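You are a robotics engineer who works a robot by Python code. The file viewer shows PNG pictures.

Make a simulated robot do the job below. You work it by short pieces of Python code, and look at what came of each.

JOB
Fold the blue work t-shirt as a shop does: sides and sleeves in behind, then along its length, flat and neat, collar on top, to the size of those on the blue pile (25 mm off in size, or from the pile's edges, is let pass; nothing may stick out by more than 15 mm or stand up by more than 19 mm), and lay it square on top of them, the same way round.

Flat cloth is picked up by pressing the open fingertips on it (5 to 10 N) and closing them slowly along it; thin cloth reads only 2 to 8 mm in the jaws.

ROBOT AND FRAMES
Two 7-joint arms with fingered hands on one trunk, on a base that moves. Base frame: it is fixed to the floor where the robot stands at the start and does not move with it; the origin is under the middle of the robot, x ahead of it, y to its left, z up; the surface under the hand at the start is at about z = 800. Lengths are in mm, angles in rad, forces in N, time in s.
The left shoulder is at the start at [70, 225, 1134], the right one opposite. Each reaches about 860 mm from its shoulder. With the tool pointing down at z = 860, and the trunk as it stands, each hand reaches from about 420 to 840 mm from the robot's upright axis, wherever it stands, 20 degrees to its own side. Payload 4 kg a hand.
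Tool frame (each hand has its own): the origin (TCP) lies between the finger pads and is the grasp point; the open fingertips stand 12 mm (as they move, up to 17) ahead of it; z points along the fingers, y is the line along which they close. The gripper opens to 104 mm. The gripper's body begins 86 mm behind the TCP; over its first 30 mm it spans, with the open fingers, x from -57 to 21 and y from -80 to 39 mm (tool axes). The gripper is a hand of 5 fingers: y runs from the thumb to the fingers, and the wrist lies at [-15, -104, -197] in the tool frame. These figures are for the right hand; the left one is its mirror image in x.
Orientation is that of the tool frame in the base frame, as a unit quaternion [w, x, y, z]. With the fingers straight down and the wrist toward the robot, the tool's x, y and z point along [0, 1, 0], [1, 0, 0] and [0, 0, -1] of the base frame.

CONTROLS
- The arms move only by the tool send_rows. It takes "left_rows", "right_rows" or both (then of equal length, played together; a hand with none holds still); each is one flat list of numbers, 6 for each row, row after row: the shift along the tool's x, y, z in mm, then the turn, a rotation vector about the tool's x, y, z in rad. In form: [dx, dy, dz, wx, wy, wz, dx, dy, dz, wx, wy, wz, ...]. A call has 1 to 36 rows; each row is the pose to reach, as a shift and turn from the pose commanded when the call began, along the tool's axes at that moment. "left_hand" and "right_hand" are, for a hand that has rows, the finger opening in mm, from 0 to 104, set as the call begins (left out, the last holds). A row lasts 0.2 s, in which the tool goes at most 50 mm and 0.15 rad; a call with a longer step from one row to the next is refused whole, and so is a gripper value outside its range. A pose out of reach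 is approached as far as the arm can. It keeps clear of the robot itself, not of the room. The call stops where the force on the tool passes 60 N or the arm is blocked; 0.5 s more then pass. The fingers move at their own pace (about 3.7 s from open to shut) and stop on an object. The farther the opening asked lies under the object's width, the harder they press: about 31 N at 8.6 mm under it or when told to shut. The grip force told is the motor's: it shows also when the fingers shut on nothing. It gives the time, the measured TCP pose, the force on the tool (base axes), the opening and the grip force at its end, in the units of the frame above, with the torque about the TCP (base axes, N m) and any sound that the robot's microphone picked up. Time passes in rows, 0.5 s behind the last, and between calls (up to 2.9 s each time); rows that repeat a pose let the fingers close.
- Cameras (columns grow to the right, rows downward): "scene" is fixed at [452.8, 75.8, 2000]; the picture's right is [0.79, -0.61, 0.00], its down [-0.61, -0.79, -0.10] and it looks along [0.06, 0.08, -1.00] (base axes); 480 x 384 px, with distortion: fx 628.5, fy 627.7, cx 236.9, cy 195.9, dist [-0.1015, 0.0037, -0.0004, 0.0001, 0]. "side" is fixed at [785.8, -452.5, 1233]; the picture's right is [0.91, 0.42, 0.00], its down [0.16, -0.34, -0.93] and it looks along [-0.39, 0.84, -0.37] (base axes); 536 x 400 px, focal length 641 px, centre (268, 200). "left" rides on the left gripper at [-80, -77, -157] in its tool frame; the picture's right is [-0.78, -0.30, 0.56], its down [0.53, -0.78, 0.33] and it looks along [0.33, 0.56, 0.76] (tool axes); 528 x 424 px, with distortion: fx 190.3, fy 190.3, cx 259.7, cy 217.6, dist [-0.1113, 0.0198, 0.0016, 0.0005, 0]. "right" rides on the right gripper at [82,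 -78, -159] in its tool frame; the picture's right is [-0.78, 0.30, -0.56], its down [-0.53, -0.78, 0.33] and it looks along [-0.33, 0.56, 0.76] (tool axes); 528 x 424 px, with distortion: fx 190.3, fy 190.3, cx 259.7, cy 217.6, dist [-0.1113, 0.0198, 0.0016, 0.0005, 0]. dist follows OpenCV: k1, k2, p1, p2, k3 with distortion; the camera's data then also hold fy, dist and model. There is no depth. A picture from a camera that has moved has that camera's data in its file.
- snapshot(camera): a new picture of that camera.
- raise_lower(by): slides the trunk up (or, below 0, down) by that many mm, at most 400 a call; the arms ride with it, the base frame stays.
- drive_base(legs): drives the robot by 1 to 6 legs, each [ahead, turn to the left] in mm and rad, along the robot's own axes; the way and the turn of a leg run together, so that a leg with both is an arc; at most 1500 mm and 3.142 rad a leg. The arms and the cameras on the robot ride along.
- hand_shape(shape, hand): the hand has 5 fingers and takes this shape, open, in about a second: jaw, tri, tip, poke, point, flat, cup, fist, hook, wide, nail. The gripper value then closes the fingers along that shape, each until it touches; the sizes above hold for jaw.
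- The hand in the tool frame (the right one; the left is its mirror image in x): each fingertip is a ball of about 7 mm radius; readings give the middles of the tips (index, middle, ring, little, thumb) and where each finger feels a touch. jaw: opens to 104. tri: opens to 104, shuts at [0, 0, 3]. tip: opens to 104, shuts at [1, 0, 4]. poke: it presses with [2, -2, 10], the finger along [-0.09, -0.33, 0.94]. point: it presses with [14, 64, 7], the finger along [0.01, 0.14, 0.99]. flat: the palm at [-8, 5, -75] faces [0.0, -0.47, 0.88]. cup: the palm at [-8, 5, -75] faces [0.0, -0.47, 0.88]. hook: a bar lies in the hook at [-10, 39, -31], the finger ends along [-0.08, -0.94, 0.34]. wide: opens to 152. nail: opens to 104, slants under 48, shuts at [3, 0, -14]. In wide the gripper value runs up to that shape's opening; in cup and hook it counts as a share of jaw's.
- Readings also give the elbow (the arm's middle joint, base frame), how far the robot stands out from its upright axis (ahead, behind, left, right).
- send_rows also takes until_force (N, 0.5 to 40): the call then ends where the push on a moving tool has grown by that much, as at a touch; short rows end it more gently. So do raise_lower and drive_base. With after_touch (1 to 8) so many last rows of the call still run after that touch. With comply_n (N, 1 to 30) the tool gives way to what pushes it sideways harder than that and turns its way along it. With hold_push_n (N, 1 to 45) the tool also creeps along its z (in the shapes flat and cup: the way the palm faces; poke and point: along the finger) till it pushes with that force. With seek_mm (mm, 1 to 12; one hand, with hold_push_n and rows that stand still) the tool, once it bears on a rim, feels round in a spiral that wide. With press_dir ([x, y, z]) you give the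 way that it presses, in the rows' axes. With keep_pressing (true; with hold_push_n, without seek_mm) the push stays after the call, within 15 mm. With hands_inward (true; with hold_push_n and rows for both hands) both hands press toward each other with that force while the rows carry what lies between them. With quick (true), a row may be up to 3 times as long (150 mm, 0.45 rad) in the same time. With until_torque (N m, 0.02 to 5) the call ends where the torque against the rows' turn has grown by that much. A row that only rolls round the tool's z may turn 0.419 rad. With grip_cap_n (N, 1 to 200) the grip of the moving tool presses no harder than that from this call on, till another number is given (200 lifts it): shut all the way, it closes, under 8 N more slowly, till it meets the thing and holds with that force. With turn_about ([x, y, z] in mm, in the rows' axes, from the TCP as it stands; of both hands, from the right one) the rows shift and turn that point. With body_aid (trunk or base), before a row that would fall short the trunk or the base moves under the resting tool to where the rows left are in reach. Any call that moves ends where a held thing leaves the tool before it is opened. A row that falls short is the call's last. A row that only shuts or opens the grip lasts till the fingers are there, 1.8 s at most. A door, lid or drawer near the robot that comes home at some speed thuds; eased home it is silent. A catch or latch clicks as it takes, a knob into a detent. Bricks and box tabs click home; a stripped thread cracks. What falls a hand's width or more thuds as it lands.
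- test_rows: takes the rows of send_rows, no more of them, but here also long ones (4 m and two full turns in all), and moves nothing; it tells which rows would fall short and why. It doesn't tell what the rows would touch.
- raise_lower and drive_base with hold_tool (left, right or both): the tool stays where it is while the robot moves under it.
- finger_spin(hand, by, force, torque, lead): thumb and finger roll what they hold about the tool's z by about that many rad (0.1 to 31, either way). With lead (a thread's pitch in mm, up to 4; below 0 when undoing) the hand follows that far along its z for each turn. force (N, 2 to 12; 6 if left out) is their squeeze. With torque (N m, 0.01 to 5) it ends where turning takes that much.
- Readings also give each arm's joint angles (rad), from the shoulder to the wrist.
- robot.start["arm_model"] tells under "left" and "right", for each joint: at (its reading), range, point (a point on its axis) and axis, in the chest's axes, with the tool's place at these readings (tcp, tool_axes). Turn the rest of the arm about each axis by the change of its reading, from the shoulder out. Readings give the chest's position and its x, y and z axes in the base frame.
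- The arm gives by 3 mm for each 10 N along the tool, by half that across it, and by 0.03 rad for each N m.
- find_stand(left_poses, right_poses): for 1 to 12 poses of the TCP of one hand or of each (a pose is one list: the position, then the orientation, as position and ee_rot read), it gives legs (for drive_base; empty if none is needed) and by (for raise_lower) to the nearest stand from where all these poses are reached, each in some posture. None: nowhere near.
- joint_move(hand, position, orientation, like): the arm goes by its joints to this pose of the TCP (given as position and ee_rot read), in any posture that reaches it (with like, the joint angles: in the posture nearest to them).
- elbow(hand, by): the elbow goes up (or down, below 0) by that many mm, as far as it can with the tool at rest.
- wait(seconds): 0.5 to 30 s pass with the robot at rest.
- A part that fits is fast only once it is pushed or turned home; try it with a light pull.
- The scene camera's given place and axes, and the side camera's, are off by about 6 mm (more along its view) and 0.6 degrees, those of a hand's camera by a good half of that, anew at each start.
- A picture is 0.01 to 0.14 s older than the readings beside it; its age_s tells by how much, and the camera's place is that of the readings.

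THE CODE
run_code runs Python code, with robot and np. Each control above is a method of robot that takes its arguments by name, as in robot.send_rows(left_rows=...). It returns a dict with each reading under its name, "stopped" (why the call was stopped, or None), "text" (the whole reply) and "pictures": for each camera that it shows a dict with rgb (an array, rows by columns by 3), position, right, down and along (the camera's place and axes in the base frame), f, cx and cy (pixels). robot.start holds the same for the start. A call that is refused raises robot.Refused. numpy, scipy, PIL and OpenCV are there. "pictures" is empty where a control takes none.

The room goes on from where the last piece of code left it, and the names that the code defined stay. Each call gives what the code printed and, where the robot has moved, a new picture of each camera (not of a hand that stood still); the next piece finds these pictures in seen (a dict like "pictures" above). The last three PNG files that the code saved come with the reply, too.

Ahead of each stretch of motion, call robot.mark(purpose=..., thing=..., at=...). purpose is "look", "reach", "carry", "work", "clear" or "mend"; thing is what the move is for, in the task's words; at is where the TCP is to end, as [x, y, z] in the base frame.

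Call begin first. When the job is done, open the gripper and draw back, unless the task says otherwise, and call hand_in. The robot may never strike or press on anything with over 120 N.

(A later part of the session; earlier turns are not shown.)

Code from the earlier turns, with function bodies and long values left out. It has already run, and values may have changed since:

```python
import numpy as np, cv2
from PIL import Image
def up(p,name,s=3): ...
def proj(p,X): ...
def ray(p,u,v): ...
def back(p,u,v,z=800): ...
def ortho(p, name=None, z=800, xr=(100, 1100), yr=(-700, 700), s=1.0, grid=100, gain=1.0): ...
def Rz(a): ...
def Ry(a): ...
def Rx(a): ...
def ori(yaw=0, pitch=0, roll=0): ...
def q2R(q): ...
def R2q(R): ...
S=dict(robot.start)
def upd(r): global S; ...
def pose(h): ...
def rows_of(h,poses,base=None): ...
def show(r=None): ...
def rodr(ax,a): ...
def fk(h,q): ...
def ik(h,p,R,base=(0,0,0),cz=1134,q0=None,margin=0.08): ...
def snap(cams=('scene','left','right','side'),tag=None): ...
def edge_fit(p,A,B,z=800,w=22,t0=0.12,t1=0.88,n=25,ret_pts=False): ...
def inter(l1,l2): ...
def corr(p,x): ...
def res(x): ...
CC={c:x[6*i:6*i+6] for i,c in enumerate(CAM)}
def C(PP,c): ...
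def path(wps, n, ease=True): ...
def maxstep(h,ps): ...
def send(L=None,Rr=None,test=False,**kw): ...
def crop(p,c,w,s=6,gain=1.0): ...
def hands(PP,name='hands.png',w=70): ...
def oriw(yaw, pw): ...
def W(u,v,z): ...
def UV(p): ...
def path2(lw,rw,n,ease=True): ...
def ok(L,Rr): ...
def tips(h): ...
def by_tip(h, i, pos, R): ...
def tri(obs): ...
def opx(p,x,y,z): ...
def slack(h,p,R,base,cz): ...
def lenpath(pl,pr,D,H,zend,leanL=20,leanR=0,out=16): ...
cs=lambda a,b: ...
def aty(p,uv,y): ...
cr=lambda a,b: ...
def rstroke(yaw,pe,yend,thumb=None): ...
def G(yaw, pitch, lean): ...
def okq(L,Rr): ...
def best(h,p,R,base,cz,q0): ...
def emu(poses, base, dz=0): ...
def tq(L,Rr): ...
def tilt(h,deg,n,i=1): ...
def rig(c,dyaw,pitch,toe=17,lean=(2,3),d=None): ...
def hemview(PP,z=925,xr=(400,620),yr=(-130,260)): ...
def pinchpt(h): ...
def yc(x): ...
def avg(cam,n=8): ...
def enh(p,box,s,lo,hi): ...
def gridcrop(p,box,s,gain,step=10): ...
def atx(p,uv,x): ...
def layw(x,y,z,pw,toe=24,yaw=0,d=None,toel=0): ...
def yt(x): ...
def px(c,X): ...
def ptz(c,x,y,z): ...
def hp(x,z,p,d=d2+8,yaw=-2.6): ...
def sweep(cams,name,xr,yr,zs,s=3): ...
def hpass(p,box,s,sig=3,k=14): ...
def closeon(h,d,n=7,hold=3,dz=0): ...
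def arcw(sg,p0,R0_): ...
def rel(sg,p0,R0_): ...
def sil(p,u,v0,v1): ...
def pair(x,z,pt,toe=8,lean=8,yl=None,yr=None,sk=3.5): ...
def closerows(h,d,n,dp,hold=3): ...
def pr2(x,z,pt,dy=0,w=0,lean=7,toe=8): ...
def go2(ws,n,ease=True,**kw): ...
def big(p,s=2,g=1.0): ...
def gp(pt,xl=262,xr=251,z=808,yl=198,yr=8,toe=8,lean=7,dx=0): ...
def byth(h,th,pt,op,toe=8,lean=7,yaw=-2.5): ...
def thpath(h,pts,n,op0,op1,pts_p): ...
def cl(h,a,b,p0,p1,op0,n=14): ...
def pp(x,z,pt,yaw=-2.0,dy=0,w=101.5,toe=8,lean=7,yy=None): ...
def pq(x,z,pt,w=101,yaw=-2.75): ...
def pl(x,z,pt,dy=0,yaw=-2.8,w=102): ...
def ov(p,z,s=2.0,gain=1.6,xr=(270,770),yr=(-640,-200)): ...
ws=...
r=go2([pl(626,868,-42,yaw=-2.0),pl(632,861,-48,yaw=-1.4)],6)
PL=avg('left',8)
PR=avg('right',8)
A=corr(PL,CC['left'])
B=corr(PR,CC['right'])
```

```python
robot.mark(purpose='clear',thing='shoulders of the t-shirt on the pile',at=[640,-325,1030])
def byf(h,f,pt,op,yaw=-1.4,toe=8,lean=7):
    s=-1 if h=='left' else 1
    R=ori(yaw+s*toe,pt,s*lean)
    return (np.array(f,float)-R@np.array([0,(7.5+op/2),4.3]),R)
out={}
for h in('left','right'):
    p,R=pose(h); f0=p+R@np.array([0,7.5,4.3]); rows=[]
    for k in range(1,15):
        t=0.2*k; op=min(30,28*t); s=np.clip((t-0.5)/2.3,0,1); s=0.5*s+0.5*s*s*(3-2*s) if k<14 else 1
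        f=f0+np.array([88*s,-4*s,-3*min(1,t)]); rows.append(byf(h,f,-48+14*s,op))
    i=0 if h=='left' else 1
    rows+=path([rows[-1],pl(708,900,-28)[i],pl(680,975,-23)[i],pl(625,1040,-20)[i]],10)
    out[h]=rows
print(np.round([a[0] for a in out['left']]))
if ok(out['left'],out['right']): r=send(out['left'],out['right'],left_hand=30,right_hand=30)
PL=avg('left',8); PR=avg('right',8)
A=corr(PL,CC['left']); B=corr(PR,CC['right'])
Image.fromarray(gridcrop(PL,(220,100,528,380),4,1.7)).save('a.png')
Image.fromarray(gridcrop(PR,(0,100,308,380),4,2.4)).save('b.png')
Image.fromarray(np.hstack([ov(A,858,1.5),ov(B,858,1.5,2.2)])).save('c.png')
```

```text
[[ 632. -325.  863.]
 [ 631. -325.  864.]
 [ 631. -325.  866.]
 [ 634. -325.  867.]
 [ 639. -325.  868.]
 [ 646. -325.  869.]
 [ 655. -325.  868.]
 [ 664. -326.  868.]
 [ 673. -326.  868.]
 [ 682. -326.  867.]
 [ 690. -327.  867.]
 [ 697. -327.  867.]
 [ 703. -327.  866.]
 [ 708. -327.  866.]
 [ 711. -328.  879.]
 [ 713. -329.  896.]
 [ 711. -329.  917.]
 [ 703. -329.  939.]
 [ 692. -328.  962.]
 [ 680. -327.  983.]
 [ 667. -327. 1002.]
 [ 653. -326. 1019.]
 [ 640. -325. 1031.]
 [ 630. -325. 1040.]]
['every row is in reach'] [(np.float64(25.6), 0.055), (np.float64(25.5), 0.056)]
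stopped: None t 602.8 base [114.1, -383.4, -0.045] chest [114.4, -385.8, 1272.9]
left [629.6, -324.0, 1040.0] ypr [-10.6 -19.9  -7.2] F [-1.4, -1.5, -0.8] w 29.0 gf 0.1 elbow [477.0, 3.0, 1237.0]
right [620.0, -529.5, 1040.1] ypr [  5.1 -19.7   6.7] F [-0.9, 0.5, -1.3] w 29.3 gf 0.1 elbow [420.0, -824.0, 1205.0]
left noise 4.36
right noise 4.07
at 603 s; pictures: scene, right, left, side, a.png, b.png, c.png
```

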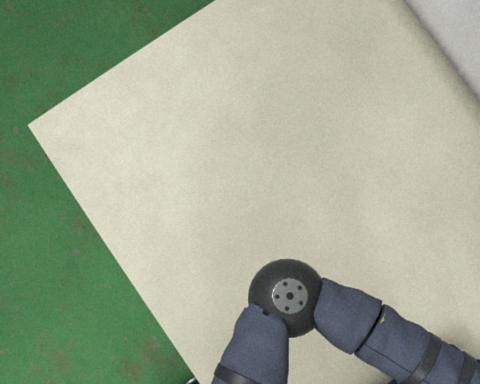

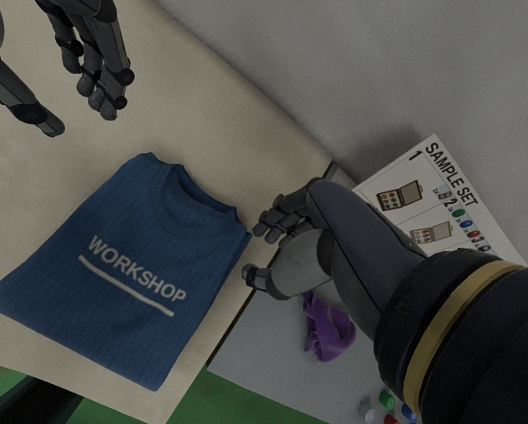

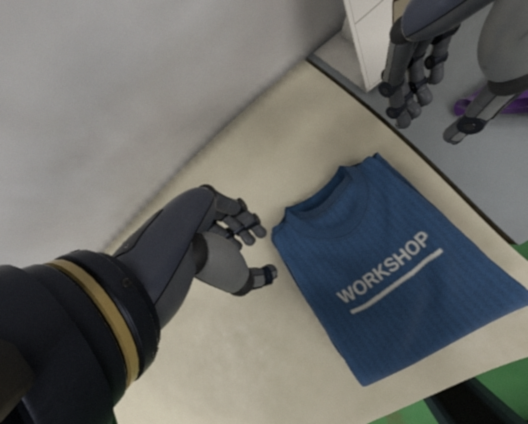

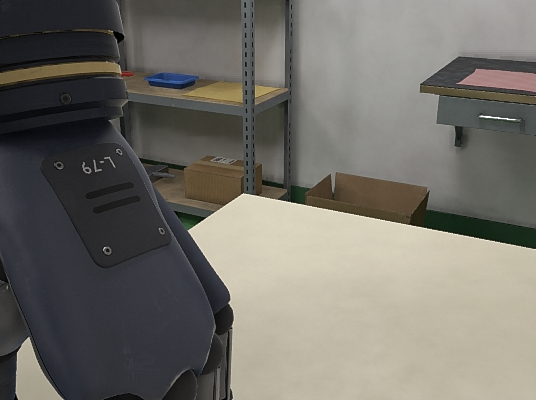

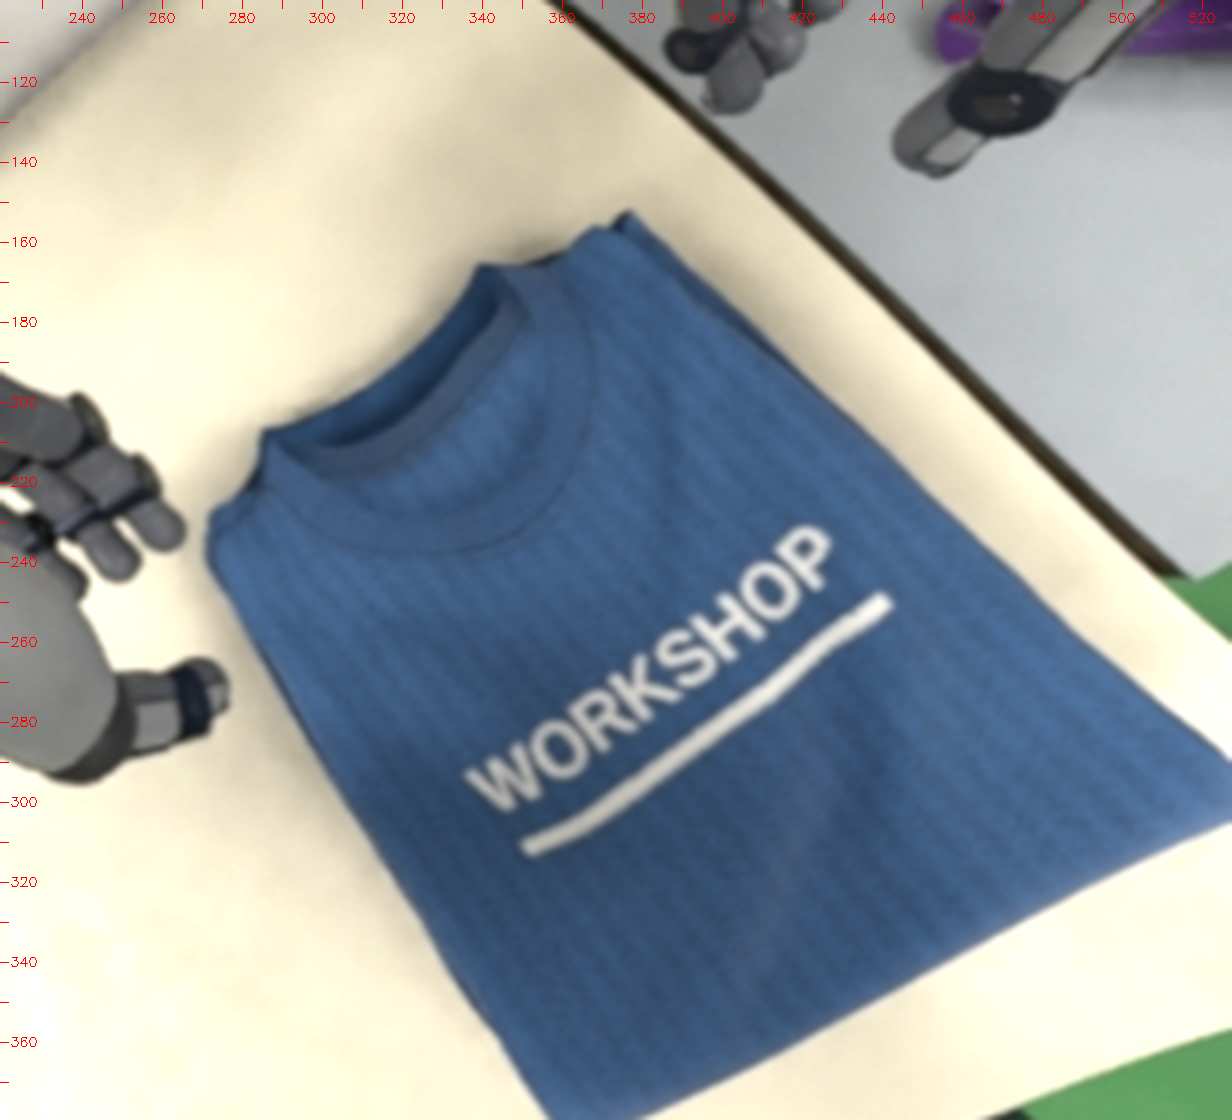

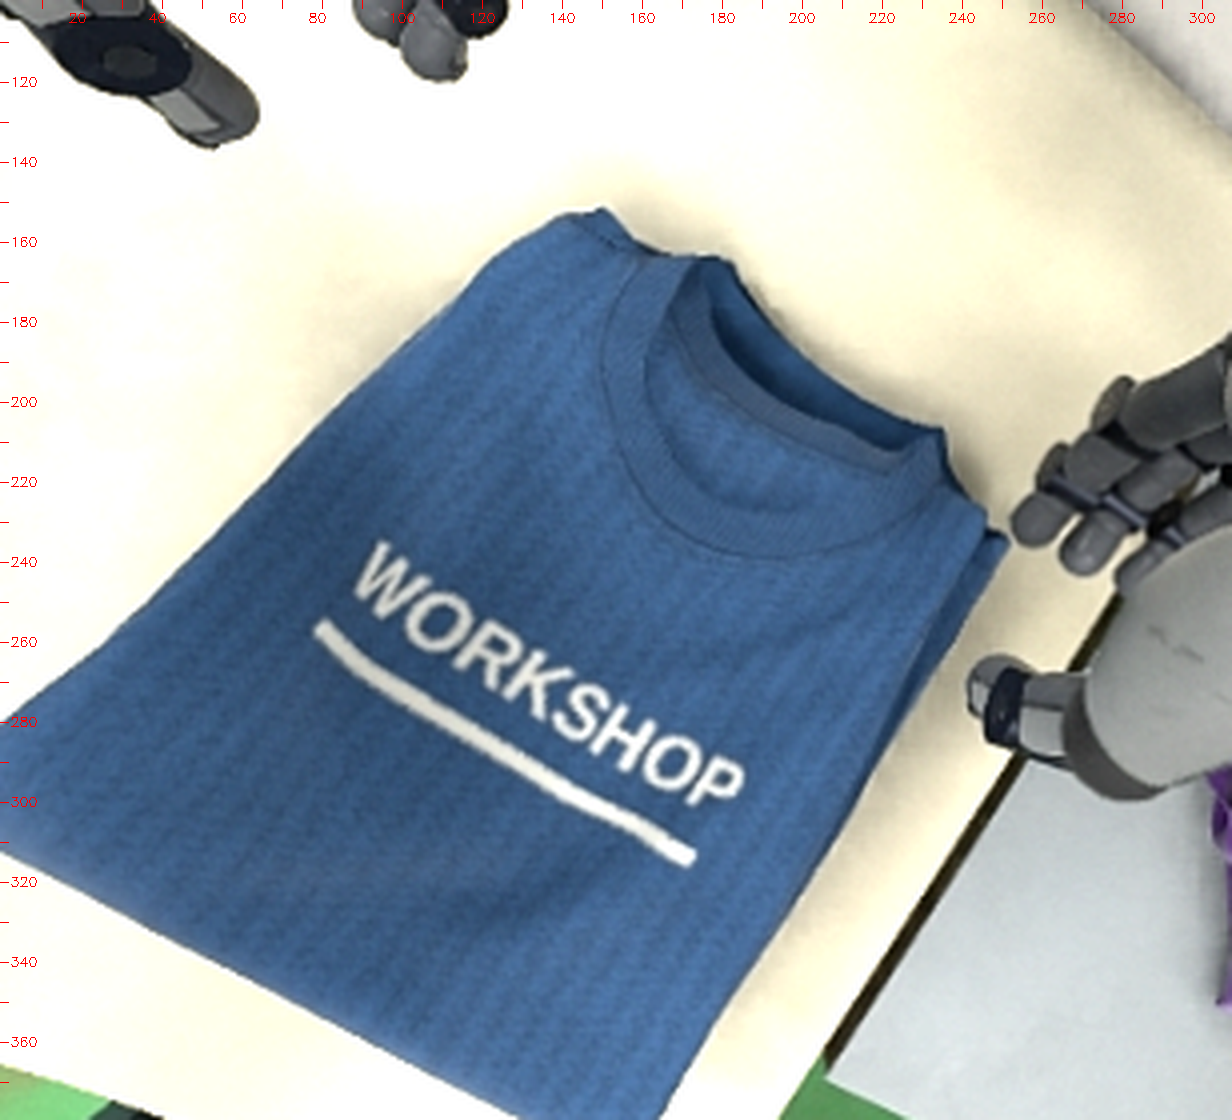

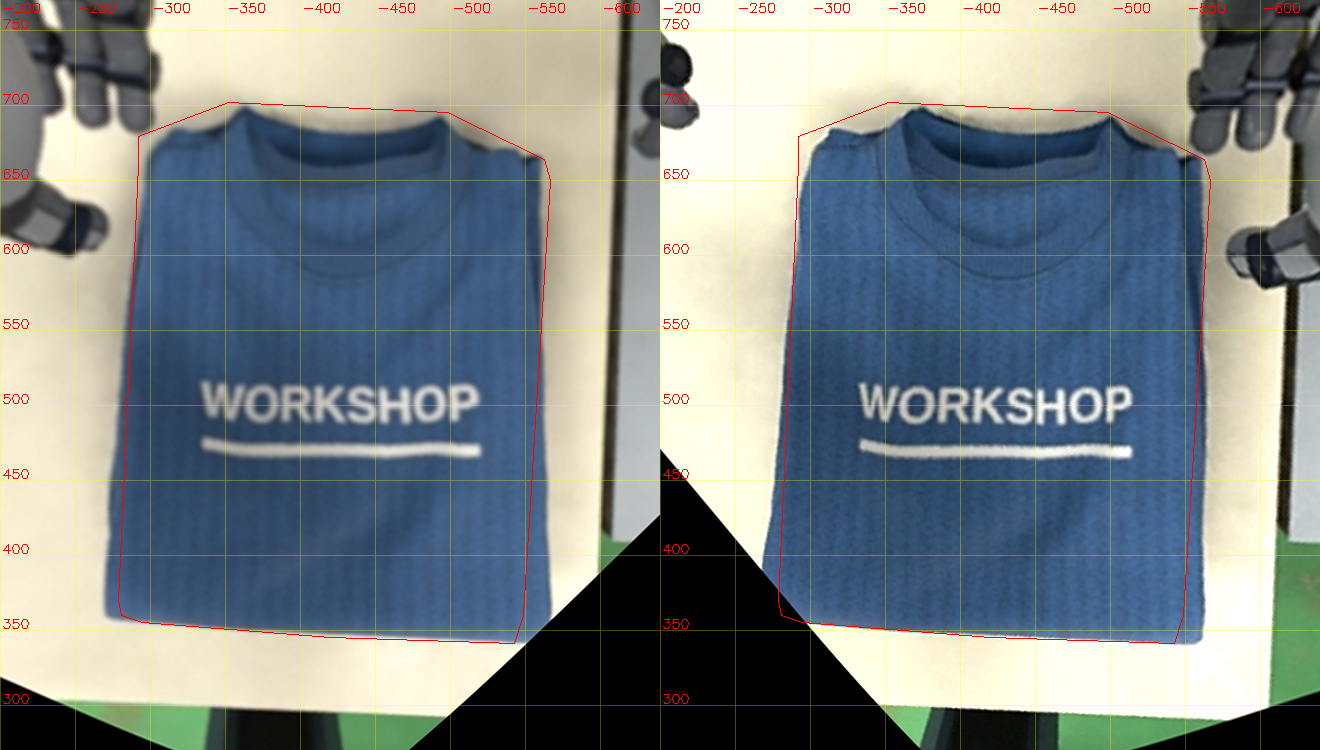

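```python
PL=avg('left',30); PR=avg('right',30)
A=corr(PL,CC['left']); B=corr(PR,CC['right'])
for n,a,b in [('bar L',(351,311),(79,256.5)),('bar R',(441.5,249),(172.5,314)),('W top',(337,293),(94.5,235)),('colL',(286,207),(174,164)),('colR',(339.5,165.5),(230,207)),('shR',(369,156),(245,228)),('hemR',(377,152),(251,234)),('hemL',(273,228),(150,151.5)),('NL',(364,386),(-3,308))]:
    print(n,tri([(A,a),(B,b)]))
def sweep(A,B,xr=(330,720),yr=(-590,-250),zs=np.arange(825,900,1.5),s=0.6,win=11):
    xs=np.arange(xr[1],xr[0],-1/s); ys=np.arange(yr[1],yr[0],-1/s); Y,X=np.meshgrid(ys,xs)
    g=[np.log(p['f32'].mean(2).astype(np.float32)+3) for p in (A,B)]
    sc=[]
    for z in zs:
        w=[]
        for p,im in zip((A,B),g):
            uv=proj(p,np.stack([X,Y,np.full_like(X,z)],-1)).astype(np.float32)
            o=cv2.remap(im,uv[...,0],uv[...,1],cv2.INTER_CUBIC)
            o=cv2.GaussianBlur(o,(0,0),0.9 if p is A else 1.3); o=o-cv2.GaussianBlur(o,(0,0),3.5); o=np.clip(o,-0.03,0.03); w.append(o)
        f=lambda a: cv2.GaussianBlur(a,(0,0),win/2)
        sc.append(f(w[0]*w[1])/np.sqrt(f(w[0]**2)*f(w[1]**2)+1e-12))
    sc=np.array(sc); return X,Y,zs[sc.argmax(0)],sc.max(0)
X,Y,Z,Q=sweep(A,B)
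def hm(X,Y,Z,Q,lo=840,hi=890,q=0.45):
    c=cv2.applyColorMap(np.clip((Z-lo)/(hi-lo)*255,0,255).astype(np.uint8),cv2.COLORMAP_JET)[...,::-1].copy(); c[Q<q]=60
    return cv2.resize(c,None,fx=4,fy=4,interpolation=cv2.INTER_NEAREST)
Image.fromarray(hm(X,Y,Z,Q)).save('a.png')
print('     ',[int(y) for y in Y[0,18:195:15]])
for i in range(15,225,15): print(int(X[i,0]),[ (int(Z[i,j]) if Q[i,j]>0.45 else '---') for j in range(18,195,15)])
```

```text
left noise 5.36
right noise 3.76
bar L (array([ 477.9, -337.4,  867.7]), [1.4, 1.4])
bar R (array([ 479.7, -509.8,  886.2]), [0.2, 0.2])
W top (array([ 518. , -338.3,  873.6]), [0.4, 0.4])
colL (array([ 691.5, -364.7,  870.6]), [3.7, 3.7])
colR (array([ 687.8, -492.2,  863.4]), [3.2, 3.2])
shR (array([ 665.1, -536. ,  878.6]), [0.5, 0.5])
hemR (array([ 662.4, -552.7,  874.7]), [0.0, 0.0])
hemL (array([ 680.5, -319.1,  870.5]), [0.4, 0.4])
NL (array([ 299.9, -246.7,  768.6]), [0.2, 0.2])
      [-279, -304, -329, -354, -379, -404, -429, -454, -479, -504, -529, -554]
695 ['---', 849, 831, 838, 898, 898, 891, 829, 829, 828, 825, '---']
670 [846, 852, 864, 865, 865, 843, 831, 841, 837, '---', 873, '---']
645 [858, 864, 867, 870, 870, 864, 862, 856, 856, 864, 871, 861]
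620 [853, 862, 864, 864, 862, 858, 856, 864, 865, 864, 870, 861]
595 [850, '---', 861, 859, 855, 853, 850, 856, 858, 861, 870, 862]
570 [850, 862, 862, 864, 856, 852, 850, 853, 856, 864, 870, 858]
545 [855, 862, 865, 868, 862, 855, 853, 856, 862, 865, 873, 825]
520 [855, 864, 867, 871, 865, 861, 856, 864, 867, 870, 876, 825]
495 [852, 864, 867, 873, 870, 864, 864, 870, 868, 870, 877, 855]
470 [855, 865, 864, 874, 876, 856, 879, 868, 880, 880, 877, 861]
445 [849, 865, 865, 871, 876, 874, 873, 870, 877, 877, 876, 870]
420 [862, 867, 867, 871, 876, 874, 868, 870, 877, 876, 876, 873]
395 ['---', '---', 868, 871, 871, 867, 865, 871, 876, 874, 876, 871]
370 ['---', '---', 868, 868, 898, 898, 897, 898, 876, 876, 871, '---']
at 603 s; pictures: a.png
```

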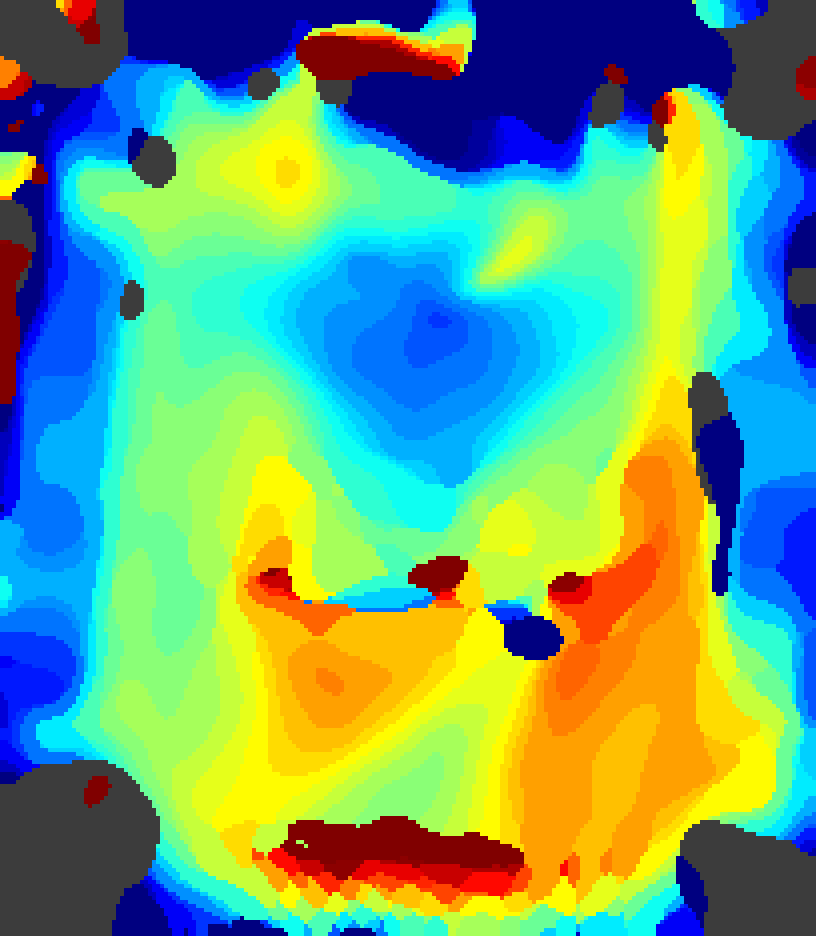

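```python
Xt,Yt,Zt,Qt=sweep(A,B,xr=(280,860),yr=(-640,-150),zs=np.arange(770,835,2.),s=0.3,win=16)
print('     ',[int(y) for y in Yt[0,6::12]])
for i in range(6,Xt.shape[0],14): print(int(Xt[i,0]),[ (int(Zt[i,j]) if Qt[i,j]>0.4 else '---') for j in range(6,Xt.shape[1],12)])
print(A['position'],B['position'])
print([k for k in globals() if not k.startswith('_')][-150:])
```

```text
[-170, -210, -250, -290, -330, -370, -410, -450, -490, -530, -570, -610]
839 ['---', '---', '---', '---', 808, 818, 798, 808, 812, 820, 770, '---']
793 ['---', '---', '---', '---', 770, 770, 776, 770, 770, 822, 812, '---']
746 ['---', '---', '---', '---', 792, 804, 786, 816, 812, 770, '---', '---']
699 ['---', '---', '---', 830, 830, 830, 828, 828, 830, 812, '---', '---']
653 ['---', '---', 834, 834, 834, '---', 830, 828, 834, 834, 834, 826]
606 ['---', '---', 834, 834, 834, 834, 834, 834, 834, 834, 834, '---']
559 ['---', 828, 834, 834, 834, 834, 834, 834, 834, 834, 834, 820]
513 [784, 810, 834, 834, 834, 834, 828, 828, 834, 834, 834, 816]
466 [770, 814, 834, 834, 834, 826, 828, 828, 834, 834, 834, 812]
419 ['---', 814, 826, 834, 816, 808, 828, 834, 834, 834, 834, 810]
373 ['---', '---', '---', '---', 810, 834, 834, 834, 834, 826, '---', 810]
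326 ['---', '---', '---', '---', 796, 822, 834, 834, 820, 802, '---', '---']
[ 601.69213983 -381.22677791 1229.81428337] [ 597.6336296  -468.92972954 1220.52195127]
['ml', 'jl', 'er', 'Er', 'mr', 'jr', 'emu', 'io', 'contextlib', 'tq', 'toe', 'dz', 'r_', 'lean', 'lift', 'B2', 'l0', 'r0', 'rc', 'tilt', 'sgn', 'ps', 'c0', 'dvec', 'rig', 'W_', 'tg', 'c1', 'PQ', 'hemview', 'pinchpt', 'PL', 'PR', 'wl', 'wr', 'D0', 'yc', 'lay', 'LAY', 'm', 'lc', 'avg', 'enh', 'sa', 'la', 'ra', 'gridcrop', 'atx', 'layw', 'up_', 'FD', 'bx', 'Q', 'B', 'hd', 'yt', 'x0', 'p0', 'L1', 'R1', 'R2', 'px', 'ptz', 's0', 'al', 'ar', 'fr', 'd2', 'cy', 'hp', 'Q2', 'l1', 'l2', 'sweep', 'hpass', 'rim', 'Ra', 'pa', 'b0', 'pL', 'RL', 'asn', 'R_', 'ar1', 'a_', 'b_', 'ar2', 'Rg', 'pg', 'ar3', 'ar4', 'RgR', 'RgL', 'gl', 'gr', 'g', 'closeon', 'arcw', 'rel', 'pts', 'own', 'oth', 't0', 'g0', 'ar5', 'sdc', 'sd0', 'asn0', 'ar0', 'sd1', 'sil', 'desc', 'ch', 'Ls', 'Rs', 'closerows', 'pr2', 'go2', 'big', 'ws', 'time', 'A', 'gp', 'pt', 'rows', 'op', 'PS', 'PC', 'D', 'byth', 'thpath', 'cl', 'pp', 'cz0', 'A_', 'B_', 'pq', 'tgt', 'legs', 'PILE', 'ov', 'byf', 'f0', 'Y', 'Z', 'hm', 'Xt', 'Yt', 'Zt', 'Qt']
at 603 s; pictures: none, as the robot has not moved
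```

```python
robot.mark(purpose='work',thing='pat the folded t-shirt flat on the pile',at=[380,-350,850])
for h in('left','right'):
    r=upd(robot.hand_shape(shape='flat',hand=h))
show()
for h in('left','right'): print(h,S[h+'_fingertips'])
```

```text
stopped: None t 604.6 base [114.1, -383.4, -0.045] chest [114.9, -385.8, 1272.9]
left [630.3, -324.2, 1039.5] ypr [-10.7 -20.1  -7.3] F [-1.8, -0.5, -0.4] w 0.0 gf 0.0 elbow [477.0, 3.0, 1237.0]
right [620.4, -529.2, 1039.8] ypr [  5.3 -19.9   6.9] F [-1.0, 0.1, -1.3] w 96.0 gf 0.1 elbow [420.0, -824.0, 1204.0]
left [[-11.8, 96.2, -24.3], [10.9, 105.9, -18.9], [32.1, 96.8, -23.6], [54.7, 72.1, -32.1], [-40.2, 56.0, -47.9]]
right [[11.5, 93.9, -23.2], [-11.2, 100.3, -12.7], [-32.5, 95.4, -21.4], [-54.4, 70.3, -30.4], [45.4, 53.5, -45.4]]
at 605 s; pictures: scene, right, left, side
```

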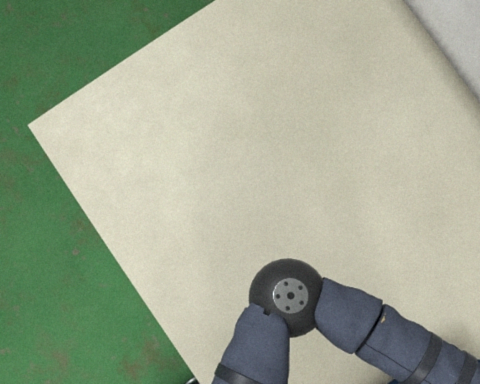

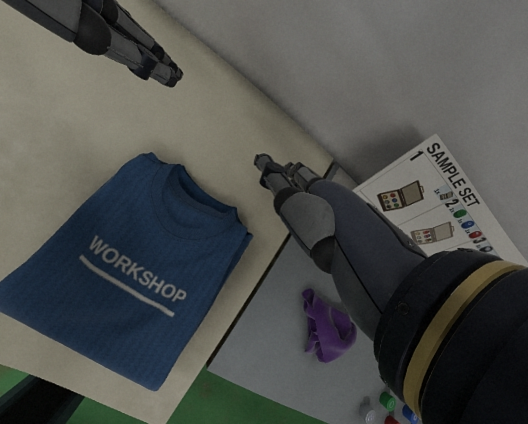

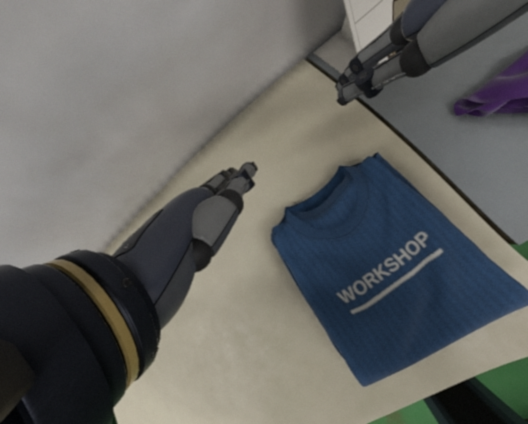

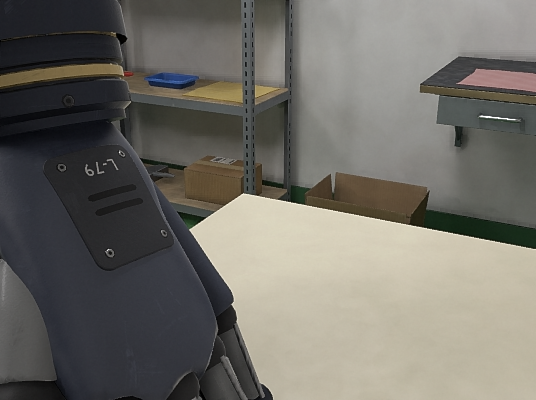

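```python
def pf(x,z,pt=25,w=80,toe=20): return pp(x,z,pt,yaw=-2.8,w=w,toe=toe,lean=0)
ws=[pf(500,950,5,92,15),pf(410,870,21,83,19),pf(392,835),pf(392,815)]
L,R_=path2([pose('left')]+[w[0] for w in ws],[pose('right')]+[w[1] for w in ws],16)
tail=[pf(392,z) for z in (807,800,795,792,792,792)]
L+=[t[0] for t in tail]; R_+=[t[1] for t in tail]
if ok(L,R_):
    r=send(L,R_)
    for h in('left','right'): print(h,np.round(tips(h),0),r.get(h+'_touch'),r.get(h+'_mean force'))
```

```text
['every row is in reach'] [(np.float64(26.7), 0.079), (np.float64(26.7), 0.078)]
stopped: None t 609.5 base [114.1, -383.4, -0.045] chest [114.3, -385.8, 1274.0]
left [396.3, -334.8, 793.3] ypr [-22.9  25.3   0. ] F [-0.2, 2.1, 1.4] w 96.0 gf 0.1 elbow [360.0, 8.0, 1046.0]
right [387.7, -494.9, 793.6] ypr [16.9 25.2 -0. ] F [-0.4, -2.6, 5.1] w 0.0 gf 0.1 elbow [252.0, -845.0, 1051.0]
left [[ 462. -375.  856.]
 [ 481. -358.  858.]
 [ 480. -335.  858.]
 [ 467. -305.  859.]
 [ 408. -384.  860.]] None [-0.22, 2.26, 1.98]
right [[ 458. -461.  857.]
 [ 475. -480.  856.]
 [ 472. -504.  858.]
 [ 455. -532.  858.]
 [ 406. -448.  859.]] None [-0.66, -2.44, 4.82]
at 610 s; pictures: scene, right, left, side
```

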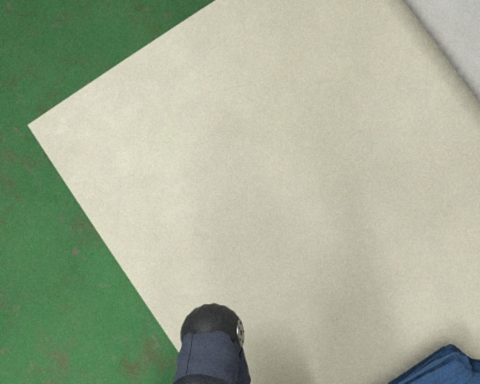

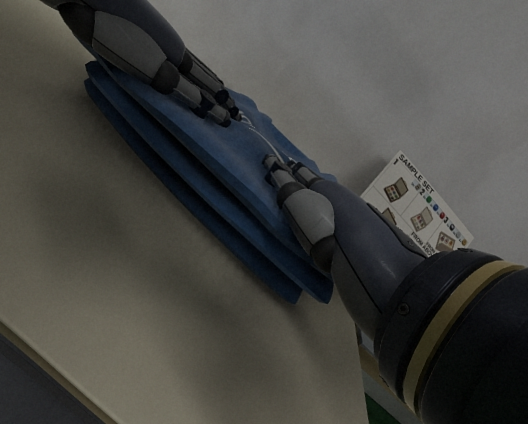

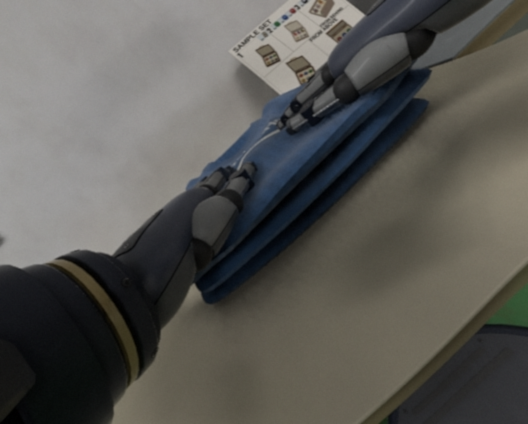

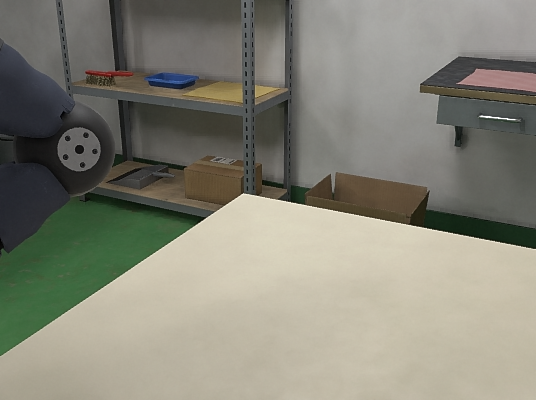

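```python
seq=[pf(392,z) for z in (790,788.5,788.5,794,808,826,840)]+[pf(412,848),pf(445,850),pf(478,848),pf(497,840)]
L=[t[0] for t in seq]; R_=[t[1] for t in seq]
if ok(L,R_): r=send(L,R_)
PL=avg('left',12); PR=avg('right',12)
Image.fromarray(big(PL,2,2.0)).save('a.png')
Image.fromarray(big(PR,2,2.8)).save('b.png')
```

```text
['every row is in reach'] [(np.float64(33.1), 0.005), (np.float64(33.1), 0.006)]
stopped: None t 613.6 base [114.1, -383.4, -0.045] chest [114.3, -385.9, 1273.3]
left [501.0, -340.3, 838.3] ypr [-23.1  24.8   0.2] F [-0.3, 0.6, 1.7] w 0.0 gf 0.1 elbow [405.0, 21.0, 1098.0]
right [493.4, -500.5, 838.6] ypr [17.5 24.6  0. ] F [-0.1, -1.9, 0.3] w 96.0 gf 0.0 elbow [298.0, -856.0, 1086.0]
left noise 4.68
right noise 3.44
at 614 s; pictures: scene, right, left, side, a.png, b.png
```

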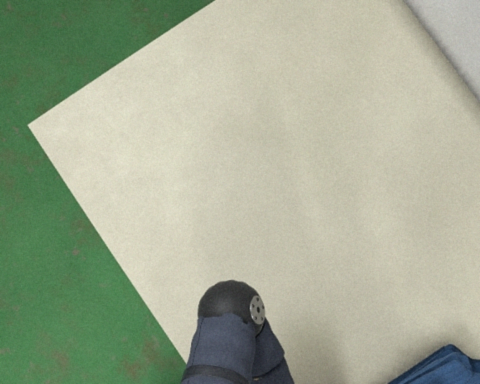

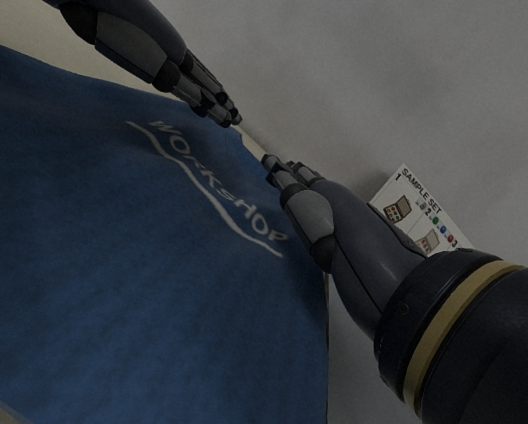

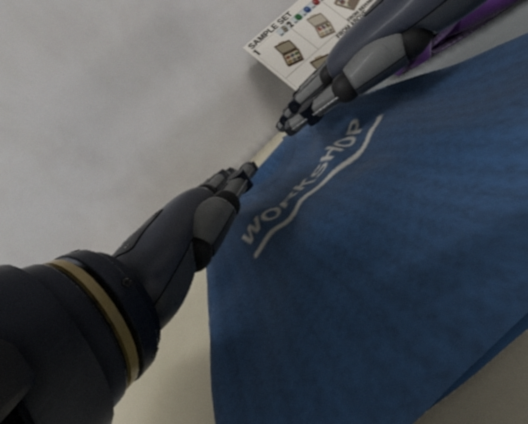

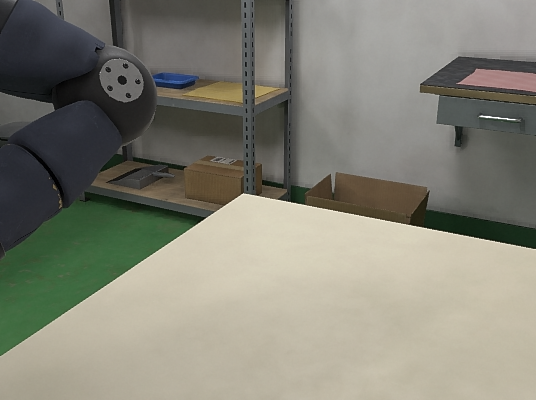

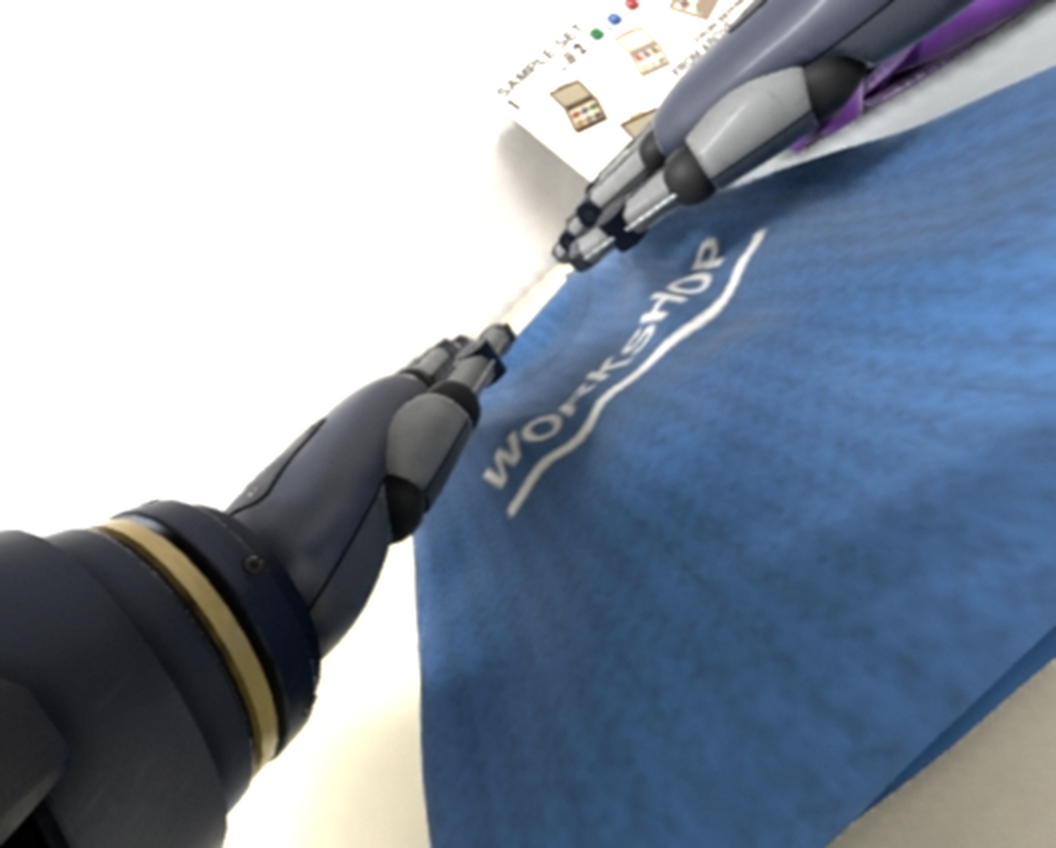

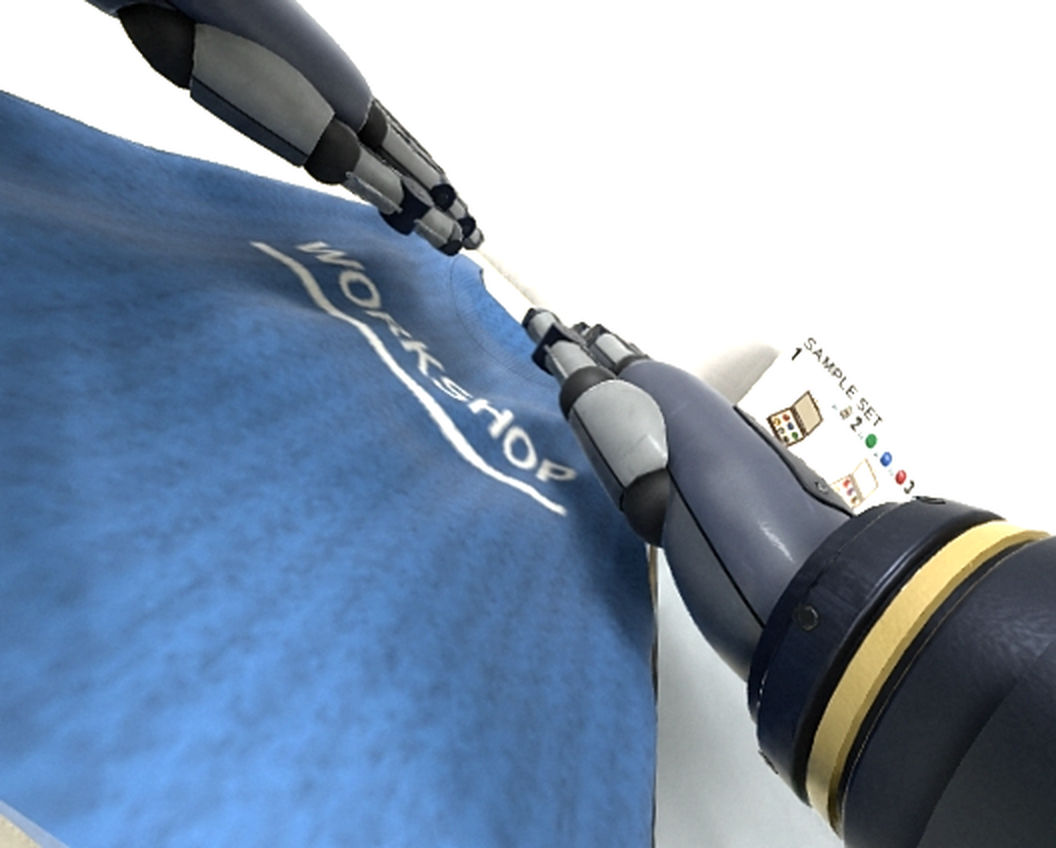

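```python
A=corr(PL,CC['left']); B=corr(PR,CC['right'])
print(tri([(A,(255.5,257)),(B,(126,122))]),tri([(A,(381,115)),(B,(282,256))]))
def pat(x,zb,w=80): return [pf(x,z,w=w) for z in (822,807,797,zb+2,zb,zb,zb+6,808,826,840)]
seq=pat(497,788)+[pf(517,848),pf(548,850,w=82),pf(580,848,w=84),pf(600,838,w=85)]+pat(600,786,85)[:7]
L=[t[0] for t in seq]; R_=[t[1] for t in seq]
if ok(L,R_):
    r=send(L,R_)
    if r['stopped'] is None:
        r=go2([pf(600,830,w=85),pf(603,900,12,90,17),pl(600,1000,-12),pl(590,1045,-18)],14)
PL=avg('left',30); PR=avg('right',30)
A=corr(PL,CC['left']); B=corr(PR,CC['right'])
X,Y,Z2,Q2=sweep(A,B)
Image.fromarray(hm(X,Y,Z2,Q2)).save('a.png')
Image.fromarray(np.hstack([ov(A,862,1.5),ov(B,862,1.5,2.2)])).save('c.png')
print('     ',[int(y) for y in Y[0,18:195:15]])
for i in range(15,225,15): print(int(X[i,0]),[ (int(Z2[i,j]) if Q2[i,j]>0.45 else '---') for j in range(18,195,15)])
```

```text
(array([ 470.8, -337.4,  860.3]), [1.1, 1.1]) (array([ 475. , -511.4,  865.9]), [0.5, 0.5])
['every row is in reach'] [(np.float64(32.2), 0.006), (np.float64(32.2), 0.008)]
stopped: None t 618.3 base [114.1, -383.4, -0.045] chest [114.7, -385.8, 1273.0]
left [603.9, -340.3, 791.8] ypr [-22.7  24.8  -0. ] F [-2.1, 1.1, 0.5] w 96.0 gf 0.1 elbow [424.0, -1.0, 1100.0]
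right [595.6, -510.1, 792.0] ypr [16.9 25.2 -0. ] F [-0.9, -2.3, 1.4] w 96.0 gf 0.0 elbow [333.0, -830.0, 1079.0]
['every row is in reach'] [(np.float64(22.9), 0.104), (np.float64(22.9), 0.104)]
stopped: None t 621.9 base [114.1, -383.4, -0.045] chest [115.0, -385.9, 1273.4]
left [594.1, -323.7, 1045.0] ypr [-10.5 -18.   -6.7] F [-0.5, -1.2, -0.1] w 0.0 gf 0.0 elbow [471.0, 15.0, 1302.0]
right [585.4, -527.3, 1045.1] ypr [  5.4 -18.1   6.9] F [2.2, 1.5, -1.5] w 96.0 gf 0.1 elbow [409.0, -846.0, 1257.0]
left noise 4.26
right noise 4.03
      [-279, -304, -329, -354, -379, -404, -429, -454, -479, -504, -529, -554]
695 [850, 856, 850, 897, 898, 885, 868, 849, 834, 882, 859, 831]
670 [859, 859, 862, 858, 862, 852, 837, 843, 841, '---', 898, 855]
645 [856, 861, 867, 867, 859, 864, 862, 858, 856, 859, 864, 855]
620 [853, 861, 865, 862, 853, 853, 856, 856, 858, 862, 867, 849]
595 [853, 861, 861, 859, 855, 852, 850, 852, 856, 859, 867, 855]
570 [855, 862, 861, 859, 856, 852, 852, 853, 856, 858, 867, 862]
545 [859, 862, 862, 862, 858, 853, 855, 853, 858, 858, 865, 862]
520 [859, 862, 859, 862, 861, 861, 856, 856, 861, 859, 867, 856]
495 [856, 862, 861, 865, 861, 862, 858, 855, 855, 861, 868, '---']
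470 [853, 862, 858, 868, 870, 874, 867, 855, 862, 868, 868, 850]
445 [850, 862, 859, 864, 868, 867, 864, 862, 865, 867, 868, 864]
420 [858, 862, 862, 864, 865, 865, 862, 864, 868, 867, 870, 865]
395 [865, 864, 865, 864, 861, 859, 859, 862, 868, 870, 870, 868]
370 [858, 865, 867, 864, 898, 898, 861, 862, 868, 870, 871, 867]
at 622 s; pictures: scene, right, left, side, a.png, c.png
```

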